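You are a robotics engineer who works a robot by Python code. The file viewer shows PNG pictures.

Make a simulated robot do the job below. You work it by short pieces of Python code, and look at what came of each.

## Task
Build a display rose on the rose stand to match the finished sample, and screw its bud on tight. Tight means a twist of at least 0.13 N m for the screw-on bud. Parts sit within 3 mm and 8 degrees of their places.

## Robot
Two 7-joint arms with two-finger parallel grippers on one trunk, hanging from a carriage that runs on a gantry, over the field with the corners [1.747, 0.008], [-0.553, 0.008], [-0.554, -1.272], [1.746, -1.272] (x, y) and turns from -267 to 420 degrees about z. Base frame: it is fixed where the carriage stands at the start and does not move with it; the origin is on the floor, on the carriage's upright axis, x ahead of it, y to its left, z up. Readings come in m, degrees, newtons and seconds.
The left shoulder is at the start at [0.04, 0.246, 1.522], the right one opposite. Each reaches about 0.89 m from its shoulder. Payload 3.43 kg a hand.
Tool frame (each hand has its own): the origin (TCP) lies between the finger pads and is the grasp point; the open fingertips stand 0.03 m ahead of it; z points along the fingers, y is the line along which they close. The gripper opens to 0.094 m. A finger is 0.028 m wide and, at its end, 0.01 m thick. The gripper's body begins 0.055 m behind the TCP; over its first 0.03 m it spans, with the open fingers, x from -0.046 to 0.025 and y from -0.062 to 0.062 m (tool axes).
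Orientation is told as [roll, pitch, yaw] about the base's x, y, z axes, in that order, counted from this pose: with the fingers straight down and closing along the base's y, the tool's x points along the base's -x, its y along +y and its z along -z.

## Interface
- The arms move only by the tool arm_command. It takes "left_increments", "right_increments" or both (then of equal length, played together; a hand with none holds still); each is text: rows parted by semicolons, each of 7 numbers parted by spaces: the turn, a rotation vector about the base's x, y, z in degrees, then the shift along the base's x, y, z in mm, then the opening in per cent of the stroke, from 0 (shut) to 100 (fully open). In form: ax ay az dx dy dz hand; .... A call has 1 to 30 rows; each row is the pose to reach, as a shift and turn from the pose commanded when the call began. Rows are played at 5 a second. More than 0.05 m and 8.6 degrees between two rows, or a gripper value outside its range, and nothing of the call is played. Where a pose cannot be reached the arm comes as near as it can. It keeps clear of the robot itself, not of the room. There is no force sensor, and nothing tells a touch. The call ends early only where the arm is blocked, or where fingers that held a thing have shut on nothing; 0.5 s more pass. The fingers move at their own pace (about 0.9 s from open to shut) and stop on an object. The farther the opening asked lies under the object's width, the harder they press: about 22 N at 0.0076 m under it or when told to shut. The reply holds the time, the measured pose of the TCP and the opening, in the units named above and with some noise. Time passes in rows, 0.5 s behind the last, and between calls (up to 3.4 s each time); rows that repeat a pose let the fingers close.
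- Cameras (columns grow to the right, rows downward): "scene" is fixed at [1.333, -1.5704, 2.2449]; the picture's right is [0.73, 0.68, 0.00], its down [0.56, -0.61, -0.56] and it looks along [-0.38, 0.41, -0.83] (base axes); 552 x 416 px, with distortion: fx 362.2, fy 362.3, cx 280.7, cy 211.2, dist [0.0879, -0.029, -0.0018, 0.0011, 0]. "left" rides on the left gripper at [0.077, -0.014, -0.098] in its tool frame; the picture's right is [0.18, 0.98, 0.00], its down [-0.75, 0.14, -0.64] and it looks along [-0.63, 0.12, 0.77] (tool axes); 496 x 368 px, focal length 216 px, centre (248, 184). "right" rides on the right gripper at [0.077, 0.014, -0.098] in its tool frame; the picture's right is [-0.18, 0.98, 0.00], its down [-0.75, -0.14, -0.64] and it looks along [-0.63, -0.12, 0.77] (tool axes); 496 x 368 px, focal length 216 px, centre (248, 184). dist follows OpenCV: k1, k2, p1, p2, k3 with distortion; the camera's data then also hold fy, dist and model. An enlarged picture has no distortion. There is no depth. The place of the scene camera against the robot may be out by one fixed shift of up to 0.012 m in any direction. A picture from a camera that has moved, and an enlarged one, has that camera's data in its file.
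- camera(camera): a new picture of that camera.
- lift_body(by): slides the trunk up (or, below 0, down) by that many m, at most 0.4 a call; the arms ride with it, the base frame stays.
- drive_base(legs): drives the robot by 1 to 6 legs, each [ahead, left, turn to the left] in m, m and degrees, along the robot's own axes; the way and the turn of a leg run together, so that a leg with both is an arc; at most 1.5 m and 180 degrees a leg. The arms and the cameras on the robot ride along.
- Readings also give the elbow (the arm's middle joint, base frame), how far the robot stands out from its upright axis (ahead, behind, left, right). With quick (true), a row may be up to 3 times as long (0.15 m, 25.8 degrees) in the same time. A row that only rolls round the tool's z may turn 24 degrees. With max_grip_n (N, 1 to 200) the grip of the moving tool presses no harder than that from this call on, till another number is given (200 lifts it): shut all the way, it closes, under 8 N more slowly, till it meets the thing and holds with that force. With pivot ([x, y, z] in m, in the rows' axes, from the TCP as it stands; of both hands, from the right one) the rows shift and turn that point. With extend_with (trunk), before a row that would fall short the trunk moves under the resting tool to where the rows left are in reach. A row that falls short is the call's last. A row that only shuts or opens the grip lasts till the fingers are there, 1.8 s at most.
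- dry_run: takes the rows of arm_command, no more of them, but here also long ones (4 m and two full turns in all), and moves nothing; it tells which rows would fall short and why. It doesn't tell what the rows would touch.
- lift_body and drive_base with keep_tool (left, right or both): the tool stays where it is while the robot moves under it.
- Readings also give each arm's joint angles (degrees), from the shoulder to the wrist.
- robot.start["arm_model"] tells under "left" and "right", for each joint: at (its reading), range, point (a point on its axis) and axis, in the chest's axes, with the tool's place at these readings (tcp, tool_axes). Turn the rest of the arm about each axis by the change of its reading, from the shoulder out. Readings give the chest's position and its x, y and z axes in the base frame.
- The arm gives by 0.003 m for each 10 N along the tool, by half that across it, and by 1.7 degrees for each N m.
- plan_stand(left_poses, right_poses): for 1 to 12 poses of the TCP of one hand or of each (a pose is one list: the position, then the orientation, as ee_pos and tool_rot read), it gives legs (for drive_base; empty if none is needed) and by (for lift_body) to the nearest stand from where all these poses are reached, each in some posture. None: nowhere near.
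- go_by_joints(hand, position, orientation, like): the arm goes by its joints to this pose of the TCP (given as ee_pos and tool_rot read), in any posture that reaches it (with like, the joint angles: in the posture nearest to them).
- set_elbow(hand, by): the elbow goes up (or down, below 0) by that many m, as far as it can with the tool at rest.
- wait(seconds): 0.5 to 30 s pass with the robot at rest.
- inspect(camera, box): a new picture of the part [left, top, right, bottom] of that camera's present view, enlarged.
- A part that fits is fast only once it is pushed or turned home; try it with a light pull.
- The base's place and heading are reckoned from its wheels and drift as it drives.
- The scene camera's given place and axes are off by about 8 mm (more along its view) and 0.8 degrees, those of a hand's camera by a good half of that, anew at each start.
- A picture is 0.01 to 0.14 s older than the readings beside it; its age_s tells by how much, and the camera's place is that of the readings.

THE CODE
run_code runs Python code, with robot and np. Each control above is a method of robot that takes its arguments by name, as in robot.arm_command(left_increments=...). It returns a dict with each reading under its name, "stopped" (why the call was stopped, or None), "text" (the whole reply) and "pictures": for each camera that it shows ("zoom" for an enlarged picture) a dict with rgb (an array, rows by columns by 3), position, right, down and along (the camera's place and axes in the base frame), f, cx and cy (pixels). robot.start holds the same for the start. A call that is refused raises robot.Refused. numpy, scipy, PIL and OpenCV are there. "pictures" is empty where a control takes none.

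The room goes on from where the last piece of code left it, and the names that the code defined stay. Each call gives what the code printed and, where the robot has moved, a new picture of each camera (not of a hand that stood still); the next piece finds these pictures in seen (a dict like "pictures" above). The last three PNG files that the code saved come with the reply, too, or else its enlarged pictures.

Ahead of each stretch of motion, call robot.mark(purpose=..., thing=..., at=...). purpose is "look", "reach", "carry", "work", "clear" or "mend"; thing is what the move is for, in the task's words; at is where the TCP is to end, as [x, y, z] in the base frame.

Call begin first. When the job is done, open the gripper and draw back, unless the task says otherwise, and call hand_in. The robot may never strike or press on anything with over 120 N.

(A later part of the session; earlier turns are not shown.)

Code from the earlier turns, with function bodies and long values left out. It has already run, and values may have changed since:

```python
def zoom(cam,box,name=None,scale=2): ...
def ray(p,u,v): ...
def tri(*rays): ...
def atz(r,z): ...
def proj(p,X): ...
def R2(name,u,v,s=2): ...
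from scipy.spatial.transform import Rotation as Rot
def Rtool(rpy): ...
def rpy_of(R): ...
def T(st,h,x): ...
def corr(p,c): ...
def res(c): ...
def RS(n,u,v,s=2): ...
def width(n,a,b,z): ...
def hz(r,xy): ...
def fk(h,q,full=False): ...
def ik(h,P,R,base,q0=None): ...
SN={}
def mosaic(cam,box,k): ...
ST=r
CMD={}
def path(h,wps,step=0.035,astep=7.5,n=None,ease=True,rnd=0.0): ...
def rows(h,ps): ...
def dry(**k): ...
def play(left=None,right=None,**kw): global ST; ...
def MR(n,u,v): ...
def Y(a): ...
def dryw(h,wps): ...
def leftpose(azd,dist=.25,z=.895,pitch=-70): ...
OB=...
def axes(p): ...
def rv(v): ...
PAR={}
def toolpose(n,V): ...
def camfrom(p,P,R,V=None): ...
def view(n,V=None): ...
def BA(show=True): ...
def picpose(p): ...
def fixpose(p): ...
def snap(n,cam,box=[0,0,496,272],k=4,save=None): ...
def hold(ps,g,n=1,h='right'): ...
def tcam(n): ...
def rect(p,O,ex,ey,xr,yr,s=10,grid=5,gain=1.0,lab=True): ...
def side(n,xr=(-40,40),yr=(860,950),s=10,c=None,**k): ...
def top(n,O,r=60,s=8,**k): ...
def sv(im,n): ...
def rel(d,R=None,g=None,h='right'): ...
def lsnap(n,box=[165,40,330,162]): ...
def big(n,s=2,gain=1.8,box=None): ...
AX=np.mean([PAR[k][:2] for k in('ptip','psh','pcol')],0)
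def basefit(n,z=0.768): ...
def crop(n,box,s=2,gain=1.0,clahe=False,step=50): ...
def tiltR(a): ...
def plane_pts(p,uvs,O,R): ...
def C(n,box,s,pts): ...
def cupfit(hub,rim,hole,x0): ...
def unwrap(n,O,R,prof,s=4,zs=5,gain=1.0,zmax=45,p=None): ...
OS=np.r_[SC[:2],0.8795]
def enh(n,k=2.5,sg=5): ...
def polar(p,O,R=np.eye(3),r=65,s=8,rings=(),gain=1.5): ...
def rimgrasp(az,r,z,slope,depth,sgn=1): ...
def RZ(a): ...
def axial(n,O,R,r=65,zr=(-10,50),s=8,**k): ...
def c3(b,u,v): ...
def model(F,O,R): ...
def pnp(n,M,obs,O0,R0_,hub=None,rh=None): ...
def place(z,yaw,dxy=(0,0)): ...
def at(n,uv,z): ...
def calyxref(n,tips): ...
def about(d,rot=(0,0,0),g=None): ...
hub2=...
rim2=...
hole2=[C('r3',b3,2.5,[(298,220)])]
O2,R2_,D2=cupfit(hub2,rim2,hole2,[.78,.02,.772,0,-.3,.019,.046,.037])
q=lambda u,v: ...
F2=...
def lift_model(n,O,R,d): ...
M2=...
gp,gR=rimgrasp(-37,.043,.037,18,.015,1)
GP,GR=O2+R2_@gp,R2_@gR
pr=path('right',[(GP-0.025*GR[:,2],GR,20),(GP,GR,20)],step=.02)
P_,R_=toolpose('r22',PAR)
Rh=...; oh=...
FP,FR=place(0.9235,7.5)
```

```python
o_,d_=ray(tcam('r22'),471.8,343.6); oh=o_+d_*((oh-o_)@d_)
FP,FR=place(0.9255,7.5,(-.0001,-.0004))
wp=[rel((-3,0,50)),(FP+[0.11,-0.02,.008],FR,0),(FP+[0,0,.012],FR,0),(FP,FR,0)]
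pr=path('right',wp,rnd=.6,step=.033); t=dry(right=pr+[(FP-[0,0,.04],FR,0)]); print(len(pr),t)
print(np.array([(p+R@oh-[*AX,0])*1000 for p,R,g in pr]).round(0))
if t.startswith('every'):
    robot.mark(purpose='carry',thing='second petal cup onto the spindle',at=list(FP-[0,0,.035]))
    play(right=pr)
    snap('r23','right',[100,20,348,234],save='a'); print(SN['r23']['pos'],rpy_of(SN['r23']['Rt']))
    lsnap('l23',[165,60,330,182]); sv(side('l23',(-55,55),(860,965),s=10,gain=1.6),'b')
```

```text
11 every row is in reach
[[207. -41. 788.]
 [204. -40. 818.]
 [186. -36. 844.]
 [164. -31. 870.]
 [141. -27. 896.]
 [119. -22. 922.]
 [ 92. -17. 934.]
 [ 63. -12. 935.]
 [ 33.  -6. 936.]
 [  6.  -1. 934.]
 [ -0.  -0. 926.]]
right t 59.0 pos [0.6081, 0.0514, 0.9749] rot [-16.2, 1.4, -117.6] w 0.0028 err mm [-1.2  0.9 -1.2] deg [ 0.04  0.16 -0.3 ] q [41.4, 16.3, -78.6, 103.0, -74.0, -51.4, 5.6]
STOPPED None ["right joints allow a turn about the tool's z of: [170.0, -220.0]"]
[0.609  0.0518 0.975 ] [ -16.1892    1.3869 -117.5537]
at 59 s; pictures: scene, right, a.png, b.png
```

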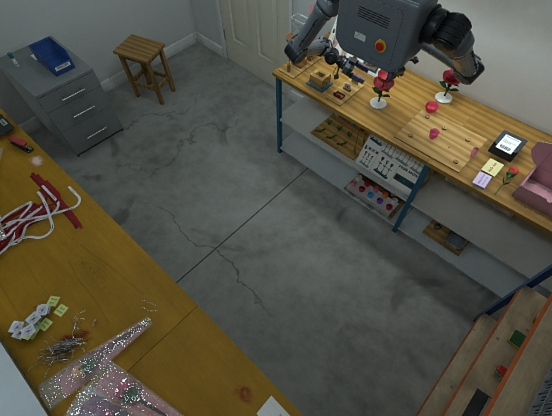

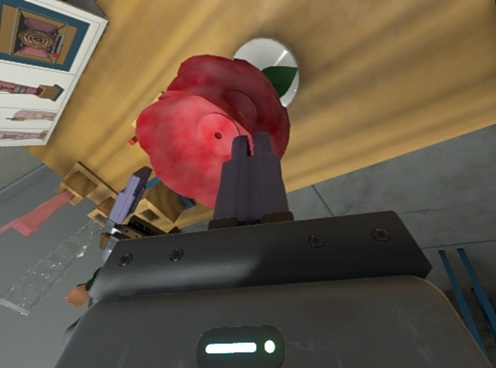

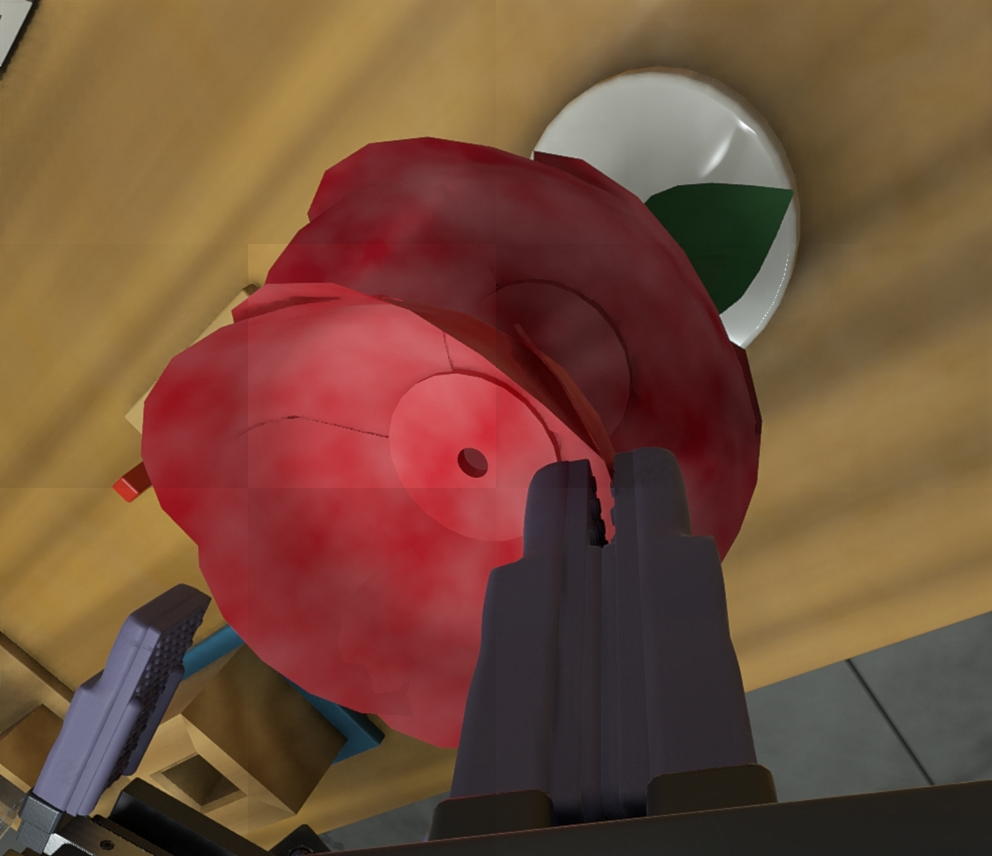

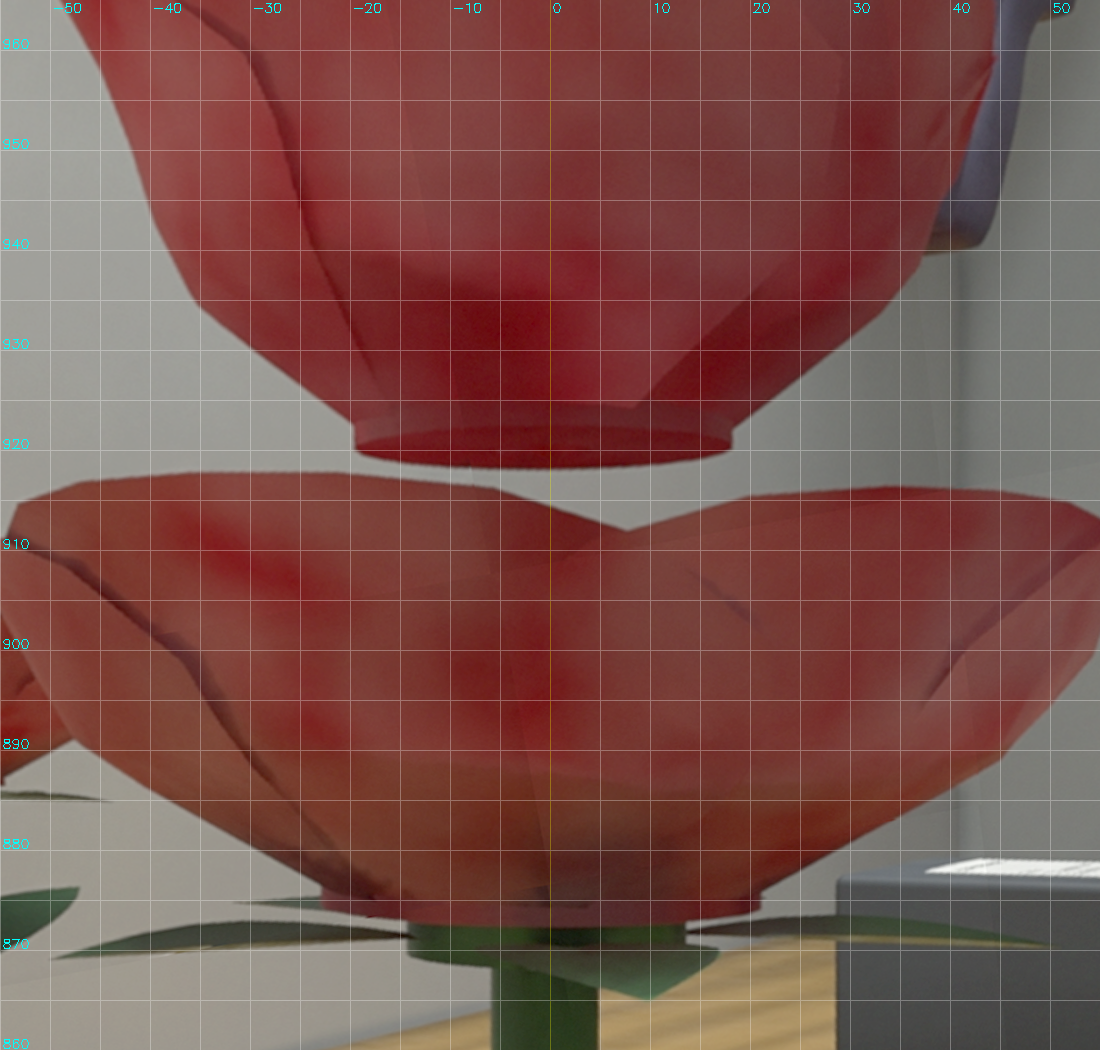

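```python
print(ST['right_elbow'])
def holeW(n):
    P,R=toolpose(n,PAR); return (P+R@oh-[*AX,0])*1000
print(holeW('r23'),basefit('r23'))
hz_=holeW('r23')[2]/1000
sv(np.hstack([top('r23',[*AX,hz_],28,12,gain=1.5),top('r23',[*AX,hz_-.0459],28,12,gain=2.2)]),'a')
```

```text
[0.9647, 0.0032, 1.2045]
[ -0.3999   1.0252 924.4838] (array([-1.29,  0.4 , 47.97]), 84, np.float64(0.56))
at 59 s; pictures: a.png
```

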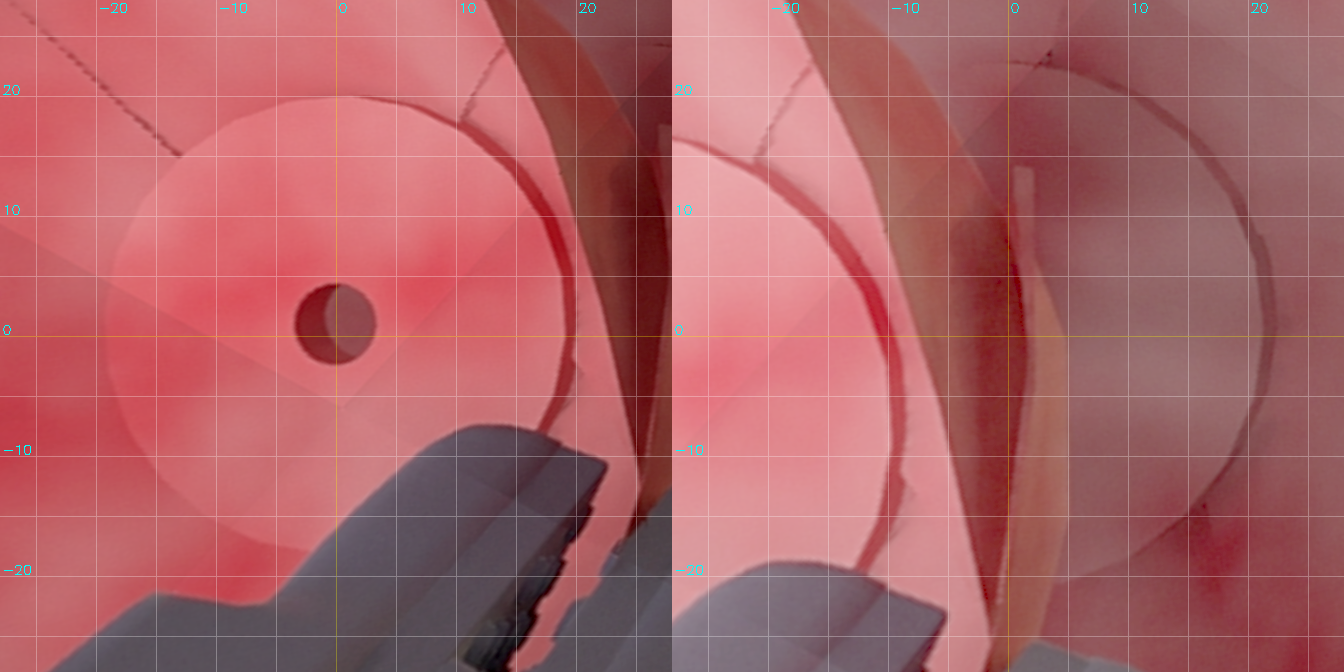

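```python
play(right=[about((-.4,-.45,z)) for z in (-4,-10,-14,-16.2)])
def holez(n):
    uv=proj(camfrom(dict(cam='right',f=216.1,cx=248,cy=184),np.zeros(3),np.eye(3)),oh); u,v=int(uv[0]),int(uv[1])
    snap(n,'right',[u-41,v-30,u+41,v+31],6); h=holeW(n); print('hole',h)
    return h
h=holez('r24'); sv(np.hstack([top('r24',[*AX,h[2]/1000],8,35,gain=1.5,grid=1),top('r24',[*AX,h[2]/1000],28,10,gain=1.5)]),'a')
```

```text
right t 60.1 pos [0.6077, 0.0496, 0.9602] rot [-16.2, 1.4, -117.5] w 0.0028 err mm [-1.2 -0.5  0.3] deg [ 0.04  0.16 -0.2 ] q [40.4, 16.8, -79.9, 101.2, -69.2, -51.8, 1.2]
STOPPED None ["right joints allow a turn about the tool's z of: [340.0, -220.0]"]
hole [ -1.2522  -0.2632 909.6773]
at 60 s; pictures: scene, right, a.png
```

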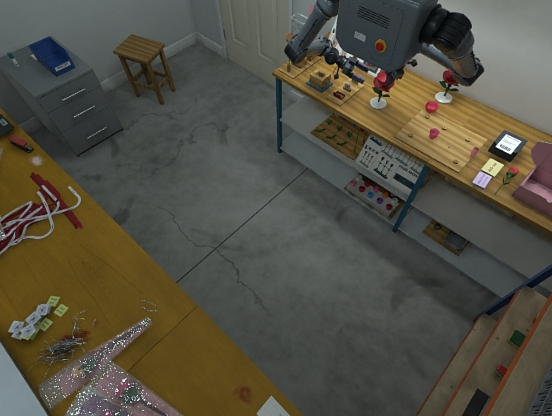

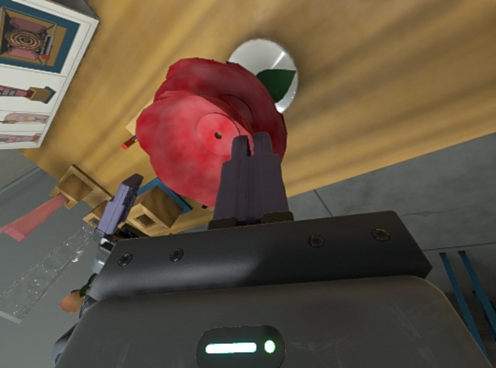

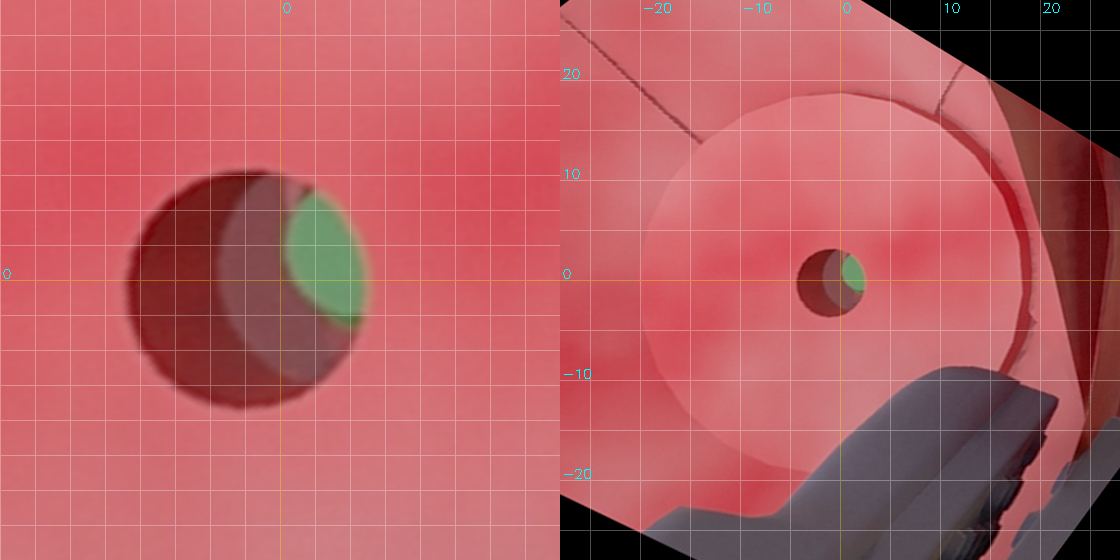

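```python
play(right=[about((.6,.5,z)) for z in (-0.5,-2.5,-6.5,-12,-16.5)])
snap('r25','right',[100,50,348,234],save='a'); print(holeW('r25'))
lsnap('l25',[165,60,330,182]); sv(side('l25',(-65,65),(860,950),s=9,gain=1.6),'b')
```

```text
right t 61.5 pos [0.6081, 0.0506, 0.943] rot [-16.2, 1.4, -117.6] w 0.0028 err mm [-1.4  0.  -0.4] deg [ 0.04  0.16 -0.3 ] q [39.6, 17.4, -81.3, 99.3, -64.3, -51.6, -3.1]
STOPPED None ["right joints allow a turn about the tool's z of: [330.0, -210.0]"]
[ -0.4011  -0.1174 892.7795]
at 62 s; pictures: scene, right, a.png, b.png
```

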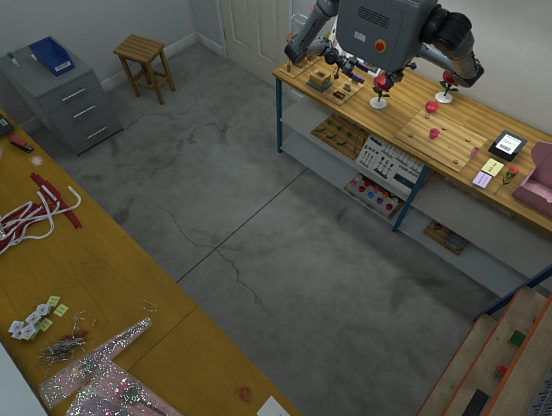

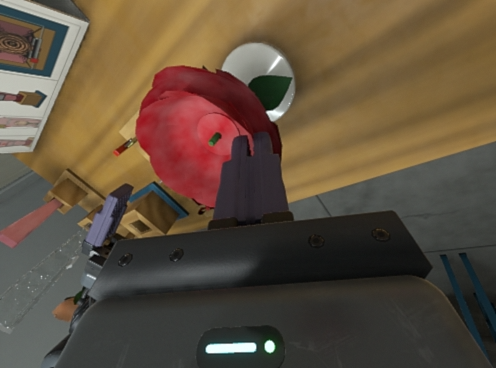

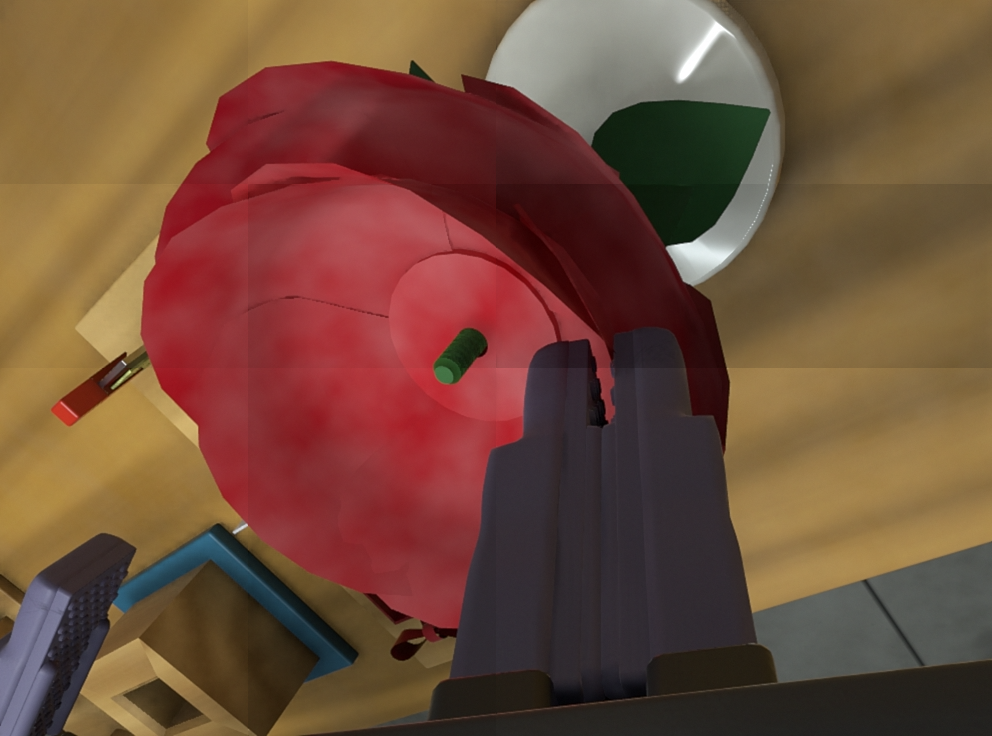

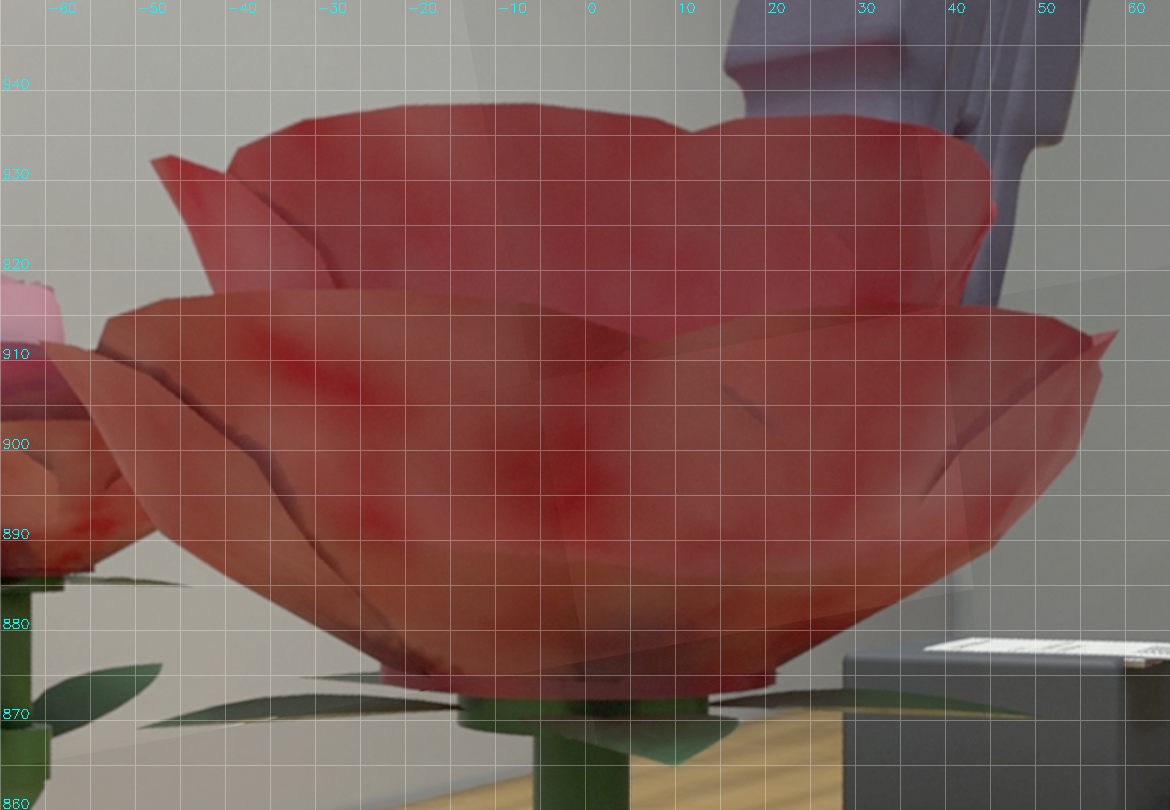

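```python
robot.mark(purpose='clear',thing='second petal cup',at=list(rel(-30*CMD['right'][1][:,2])[0]))
play(right=[rel((0,0,0),g=11)])
snap('r26','right',[100,50,348,234],save='a')
lsnap('l26',[165,60,330,182]); sv(side('l26',(-65,65),(860,950),s=9,gain=1.6),'b')
sv(np.vstack([np.hstack([crop('r2',[740,0,1040,230],3,clahe=True),crop('r3',[950,570,1250,800],3,clahe=True)]),np.hstack([crop('r4',[50,780,350,1010],3,clahe=True),crop('r0',[1620,600,1920,830],3,clahe=True)])]),'c')
```

```text
right t 62.7 pos [0.6082, 0.0507, 0.9428] rot [-16.2, 1.4, -117.6] w 0.0104 err mm [-1.3  0.1 -0.6] deg [ 0.04  0.16 -0.3 ] q [39.6, 17.4, -81.3, 99.3, -64.3, -51.6, -3.1]
STOPPED None ["right joints allow a turn about the tool's z of: [330.0, -210.0]"]
at 64 s; pictures: scene, right, a.png, b.png, c.png
```

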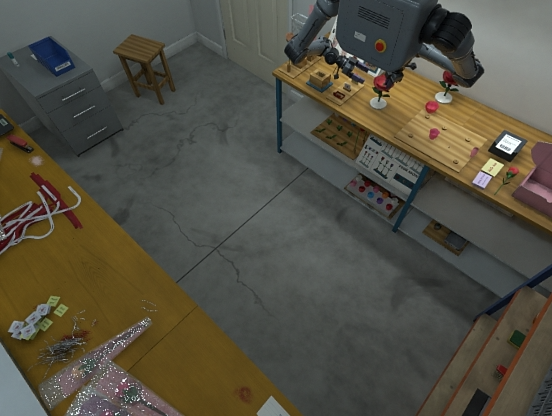

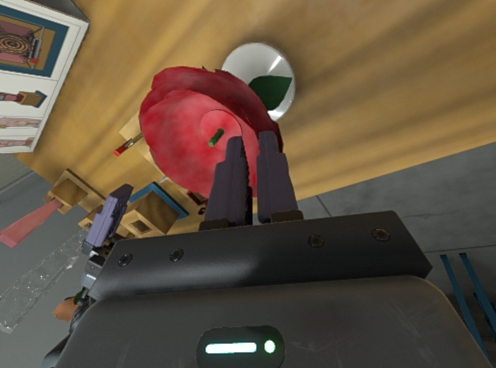

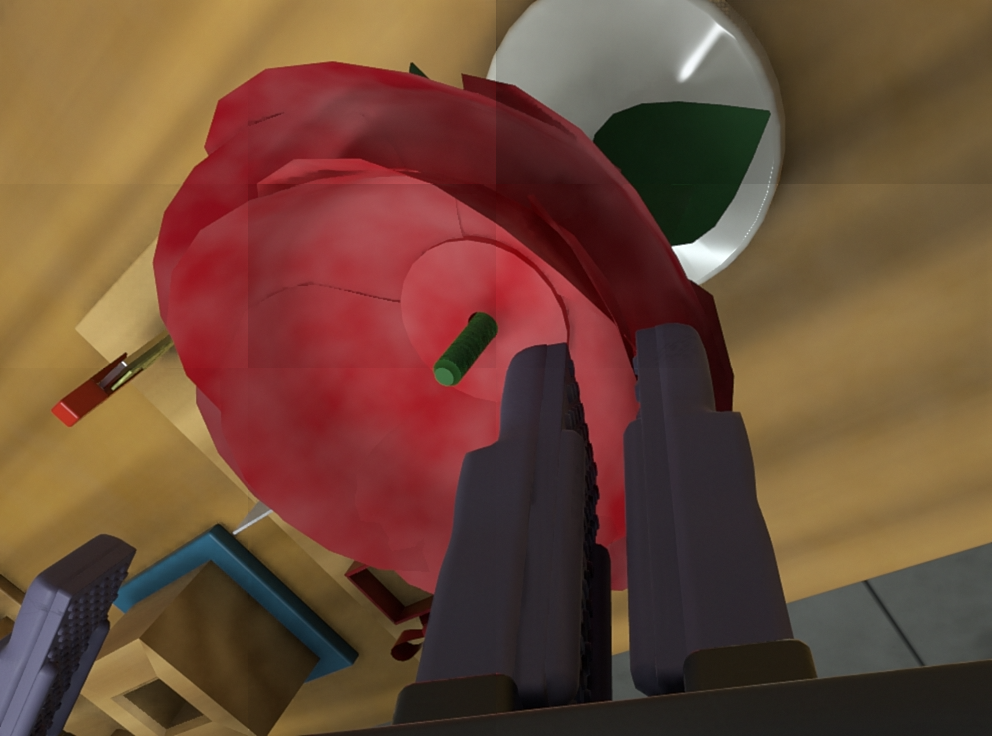

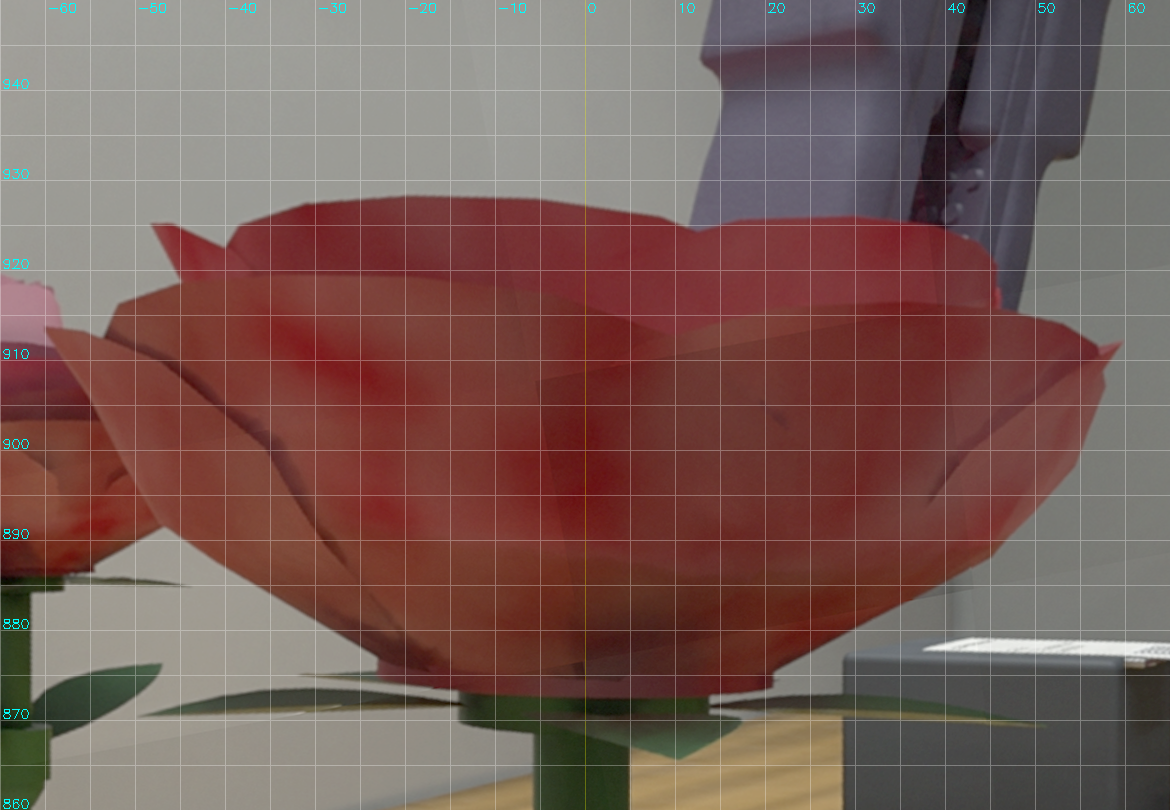

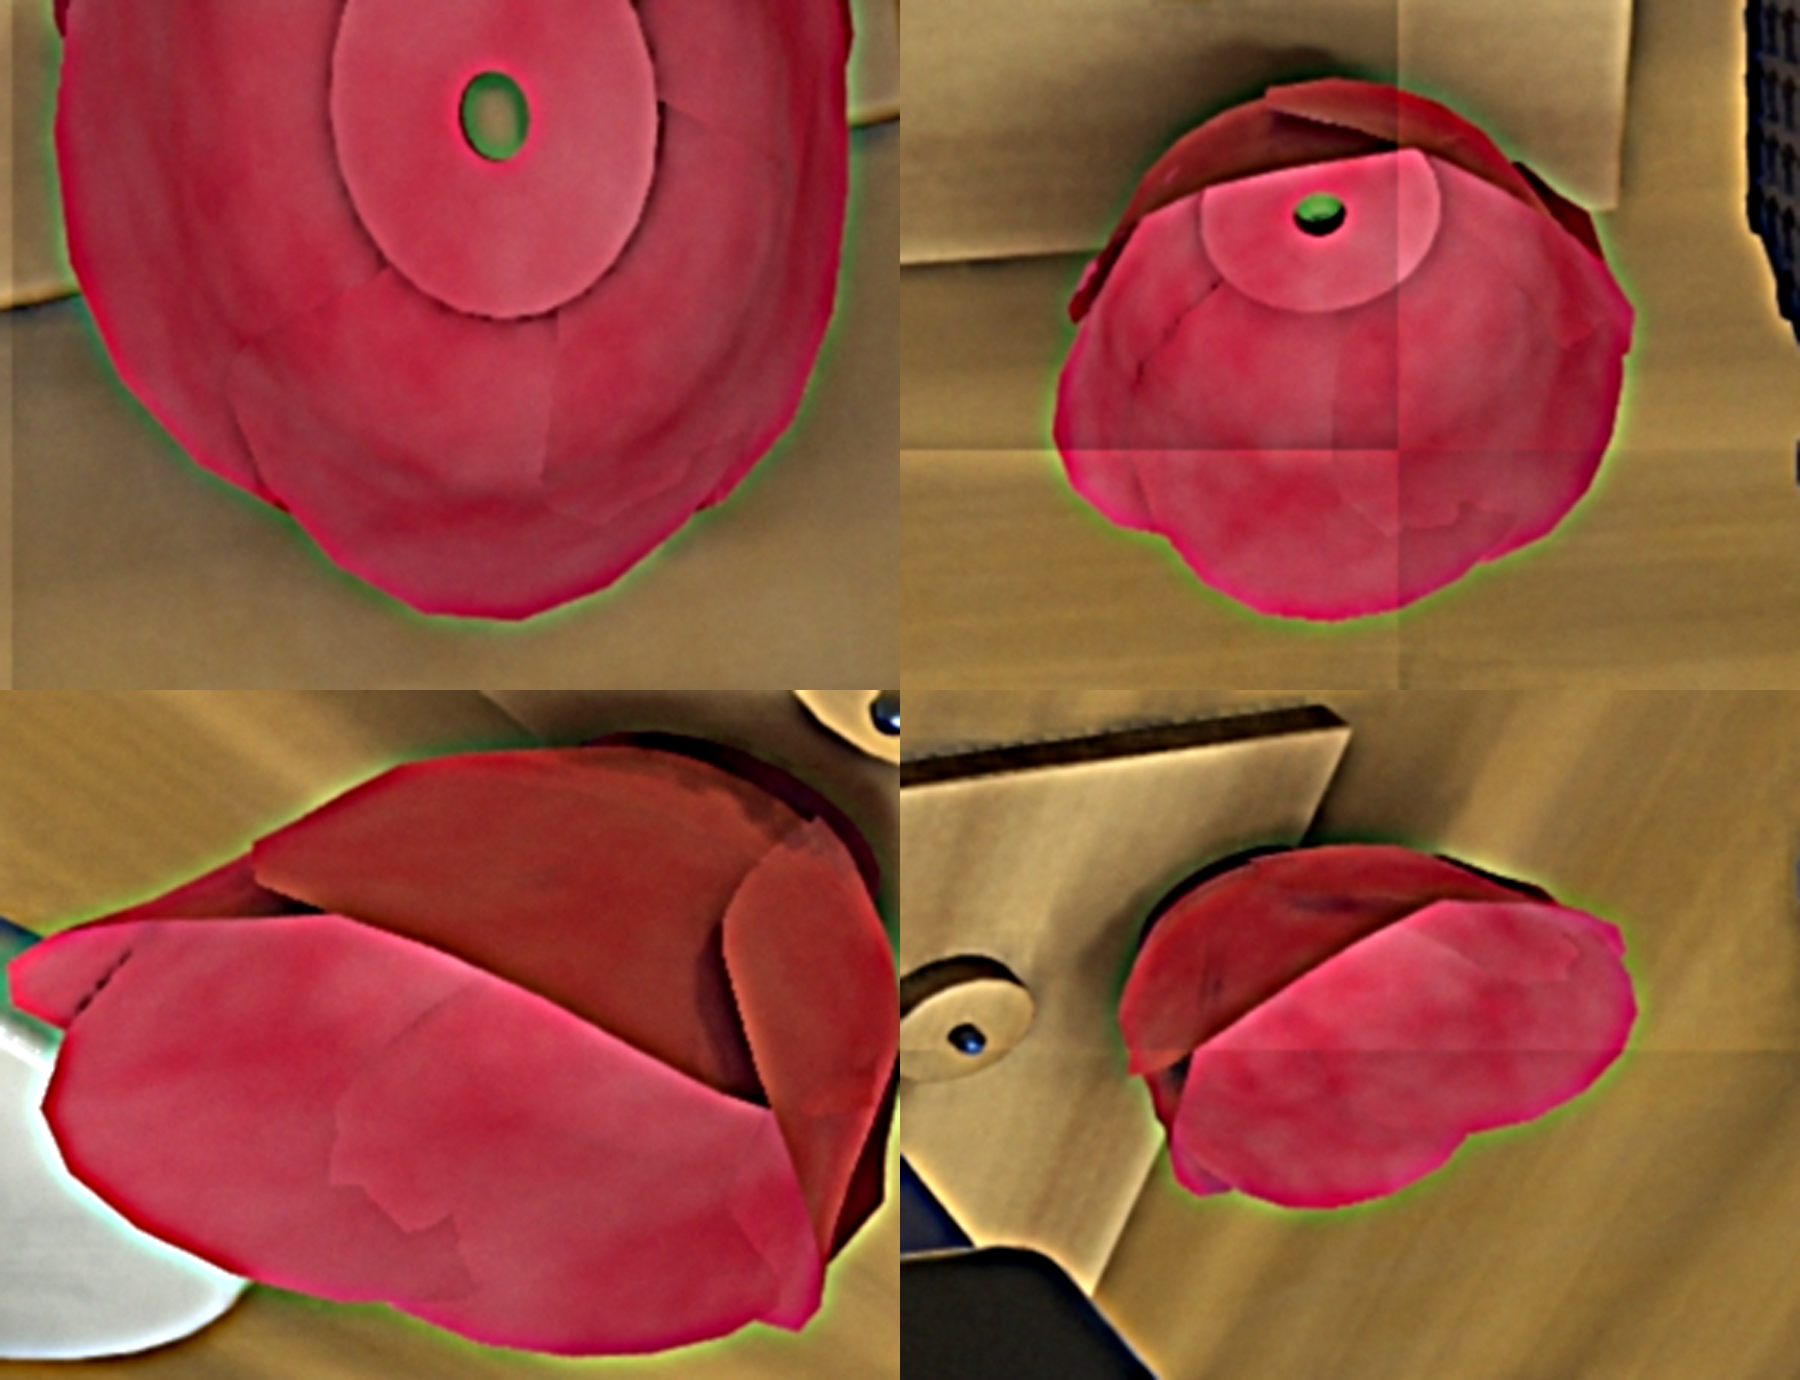

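```python
def CC(n,box,s,off,pts): return C(n,box,s,np.array(pts,float)-off)
hub3=[CC('r2',[740,0],3,(0,0),[(332,100),(345,195),(390,268),(450,308),(510,318),(575,297),(630,240),(656,140),(650,60),(347,15)]),CC('r3',[950,570],3,(900,0),[(1203,215),(1225,275),(1310,312),(1390,288),(1440,210)])]
rim3=[CC('r2',[740,0],3,(0,0),[(56,130),(70,260),(125,380),(200,462),(335,565),(425,612),(520,620),(610,583),(795,415),(833,305),(848,180)]),
CC('r3',[950,570],3,(900,0),[(1055,430),(1072,487),(1115,522),(1205,582),(1265,612),(1330,621),(1400,610),(1545,535),(1592,487),(1620,420),(1633,315),(1540,210),(1300,168),(1210,187),(1090,310)]),
CC('r4',[50,780],3,(0,690),[(8,965),(120,922),(480,975),(720,1095),(820,1300),(680,1348),(580,1355),(490,1340),(250,1280),(140,1228),(70,1170),(42,1108)]),
CC('r0',[1620,600],3,(900,690),[(1300,980),(1550,903),(1635,1010),(1590,1085),(1530,1120),(1400,1187),(1300,1208),(1180,1140)])]
hole3=[C('r2',[0,0],1,[(904.7,38.3)]),C('r1',[0,0],1,[(922,34)]),C('r3',[0,0],1,[(1090,641.5)])]
O3,R3,D3=cupfit(hub3,rim3,hole3,[.828,.206,.772,0,0,.016,.035,.04])
PR3=[(0,17),(12,28),(40,35),(50,38)]
OS3=OS+[0,0,.01]
sv(np.vstack([np.hstack([polar(enh(n),O3+R3[:,2]*D3[2],R3,r=44,rings=[36],s=7) for n in('r2','r3','r4')]),np.hstack([polar(enh(n),O3+R3[:,2]*D3[2],R3,r=44,rings=[36],s=7) for n in('r0','s0','l3')]),np.hstack([polar(enh(n),OS3+[0,0,D3[2]],r=44,rings=[36],s=7) for n in('samp1','samp2','Sss')])]),'b')
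sv(np.vstack([axial(n,O3,R3,gain=1.5) for n in('l9','l3')]),'c')
```

```text
O [0.8282 0.2065 0.7728] tilt 0.2 toward 2.6 rhub,rrim,h [15.9459 35.046  40.2137] rms 0.63
l9 right side azimuth -64.0 elev 12.0
l3 right side azimuth -61.0 elev 23.0
at 64 s; pictures: b.png, c.png
```

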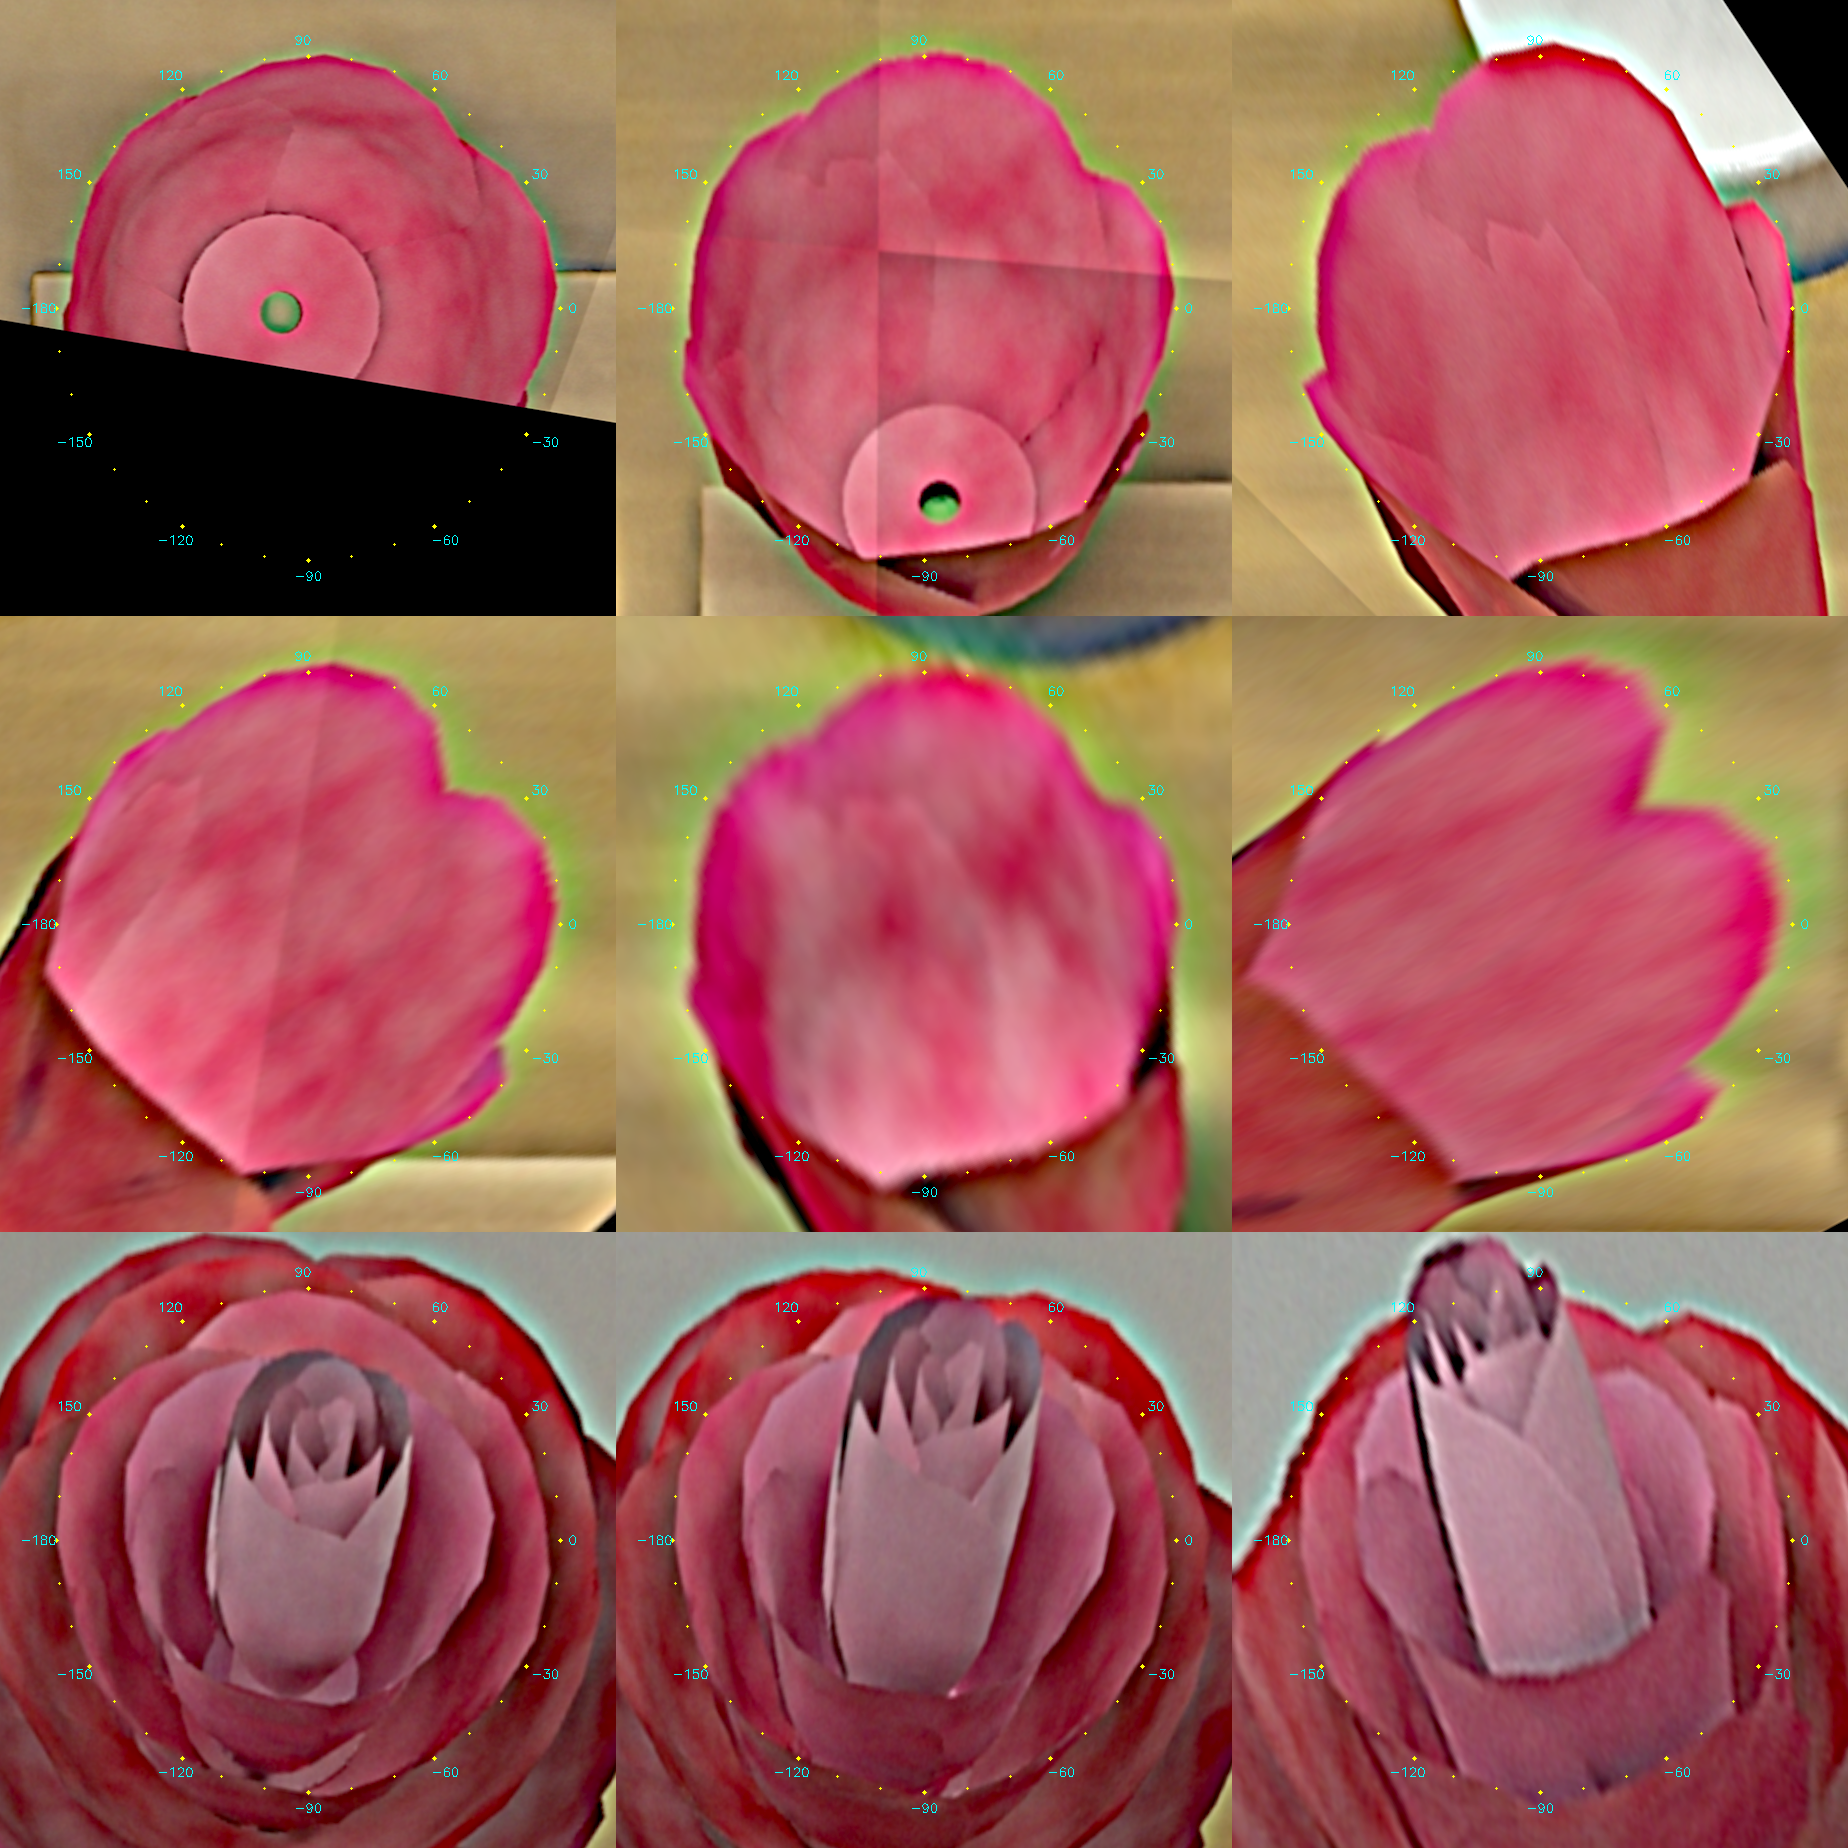

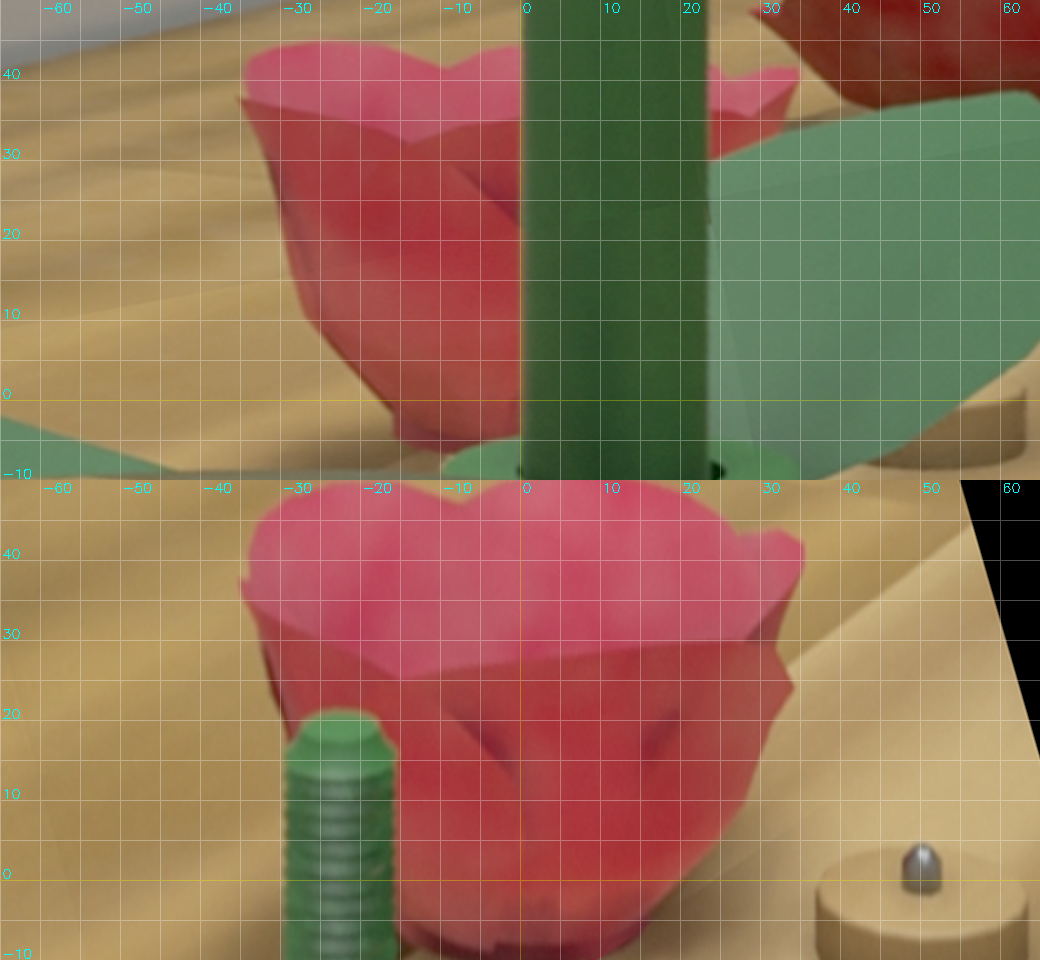

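```python
GP=O3+[0,0,.032+.03]; GR=Y(133); pre=GP+[0,0,.045]
back=rel(-30*CMD['right'][1][:,2],g=11)
wp=[back,(back[0]+[.06,.025,.003],Rot.from_matrix([CMD['right'][1]]*3+[GR]).mean().as_matrix(),30),(pre+[-.01,-.01,.03],GR,94),(pre,GR,94)]
pr=[rel(-z*CMD['right'][1][:,2]) for z in (4,)]+path('right',wp,rnd=.4,step=.033,astep=8)
FP=np.r_[AX,.8915+.062]
t=dry(right=pr+[(GP,GR,0),(GP+[0,0,.05],GR,0),(FP+[.1,0.03,.06],Y(139),0),(FP+[0,0,.06],Y(139),0),(FP,Y(139),0)]); print(len(pr),t)
if t.startswith('every'):
    robot.mark(purpose='reach',thing='third petal cup',at=list(GP))
    play(right=pr)
    snap('r27','right',save='a'); print(SN['r27']['pos'],rpy_of(SN['r27']['Rt']))
    lsnap('l27',[165,60,330,182]); sv(side('l27',(-65,65),(860,950),s=9,gain=1.6),'b')
```

```text
18 every row is in reach
right t 68.1 pos [0.8279, 0.206, 0.8791] rot [0.0, 0.1, 132.8] w 0.0888 err mm [-0.3 -0.5 -0.7] deg [-0.07 -0.07 -0.2 ] q [44.3, 26.0, -69.3, 67.8, -69.6, -35.3, 75.8]
STOPPED None ["right joints allow a turn about the tool's z of: [260.0, -290.0]"]
[0.8278 0.2052 0.8794] [ -0.003    0.079  132.7955]
at 68 s; pictures: scene, right, a.png, b.png
```

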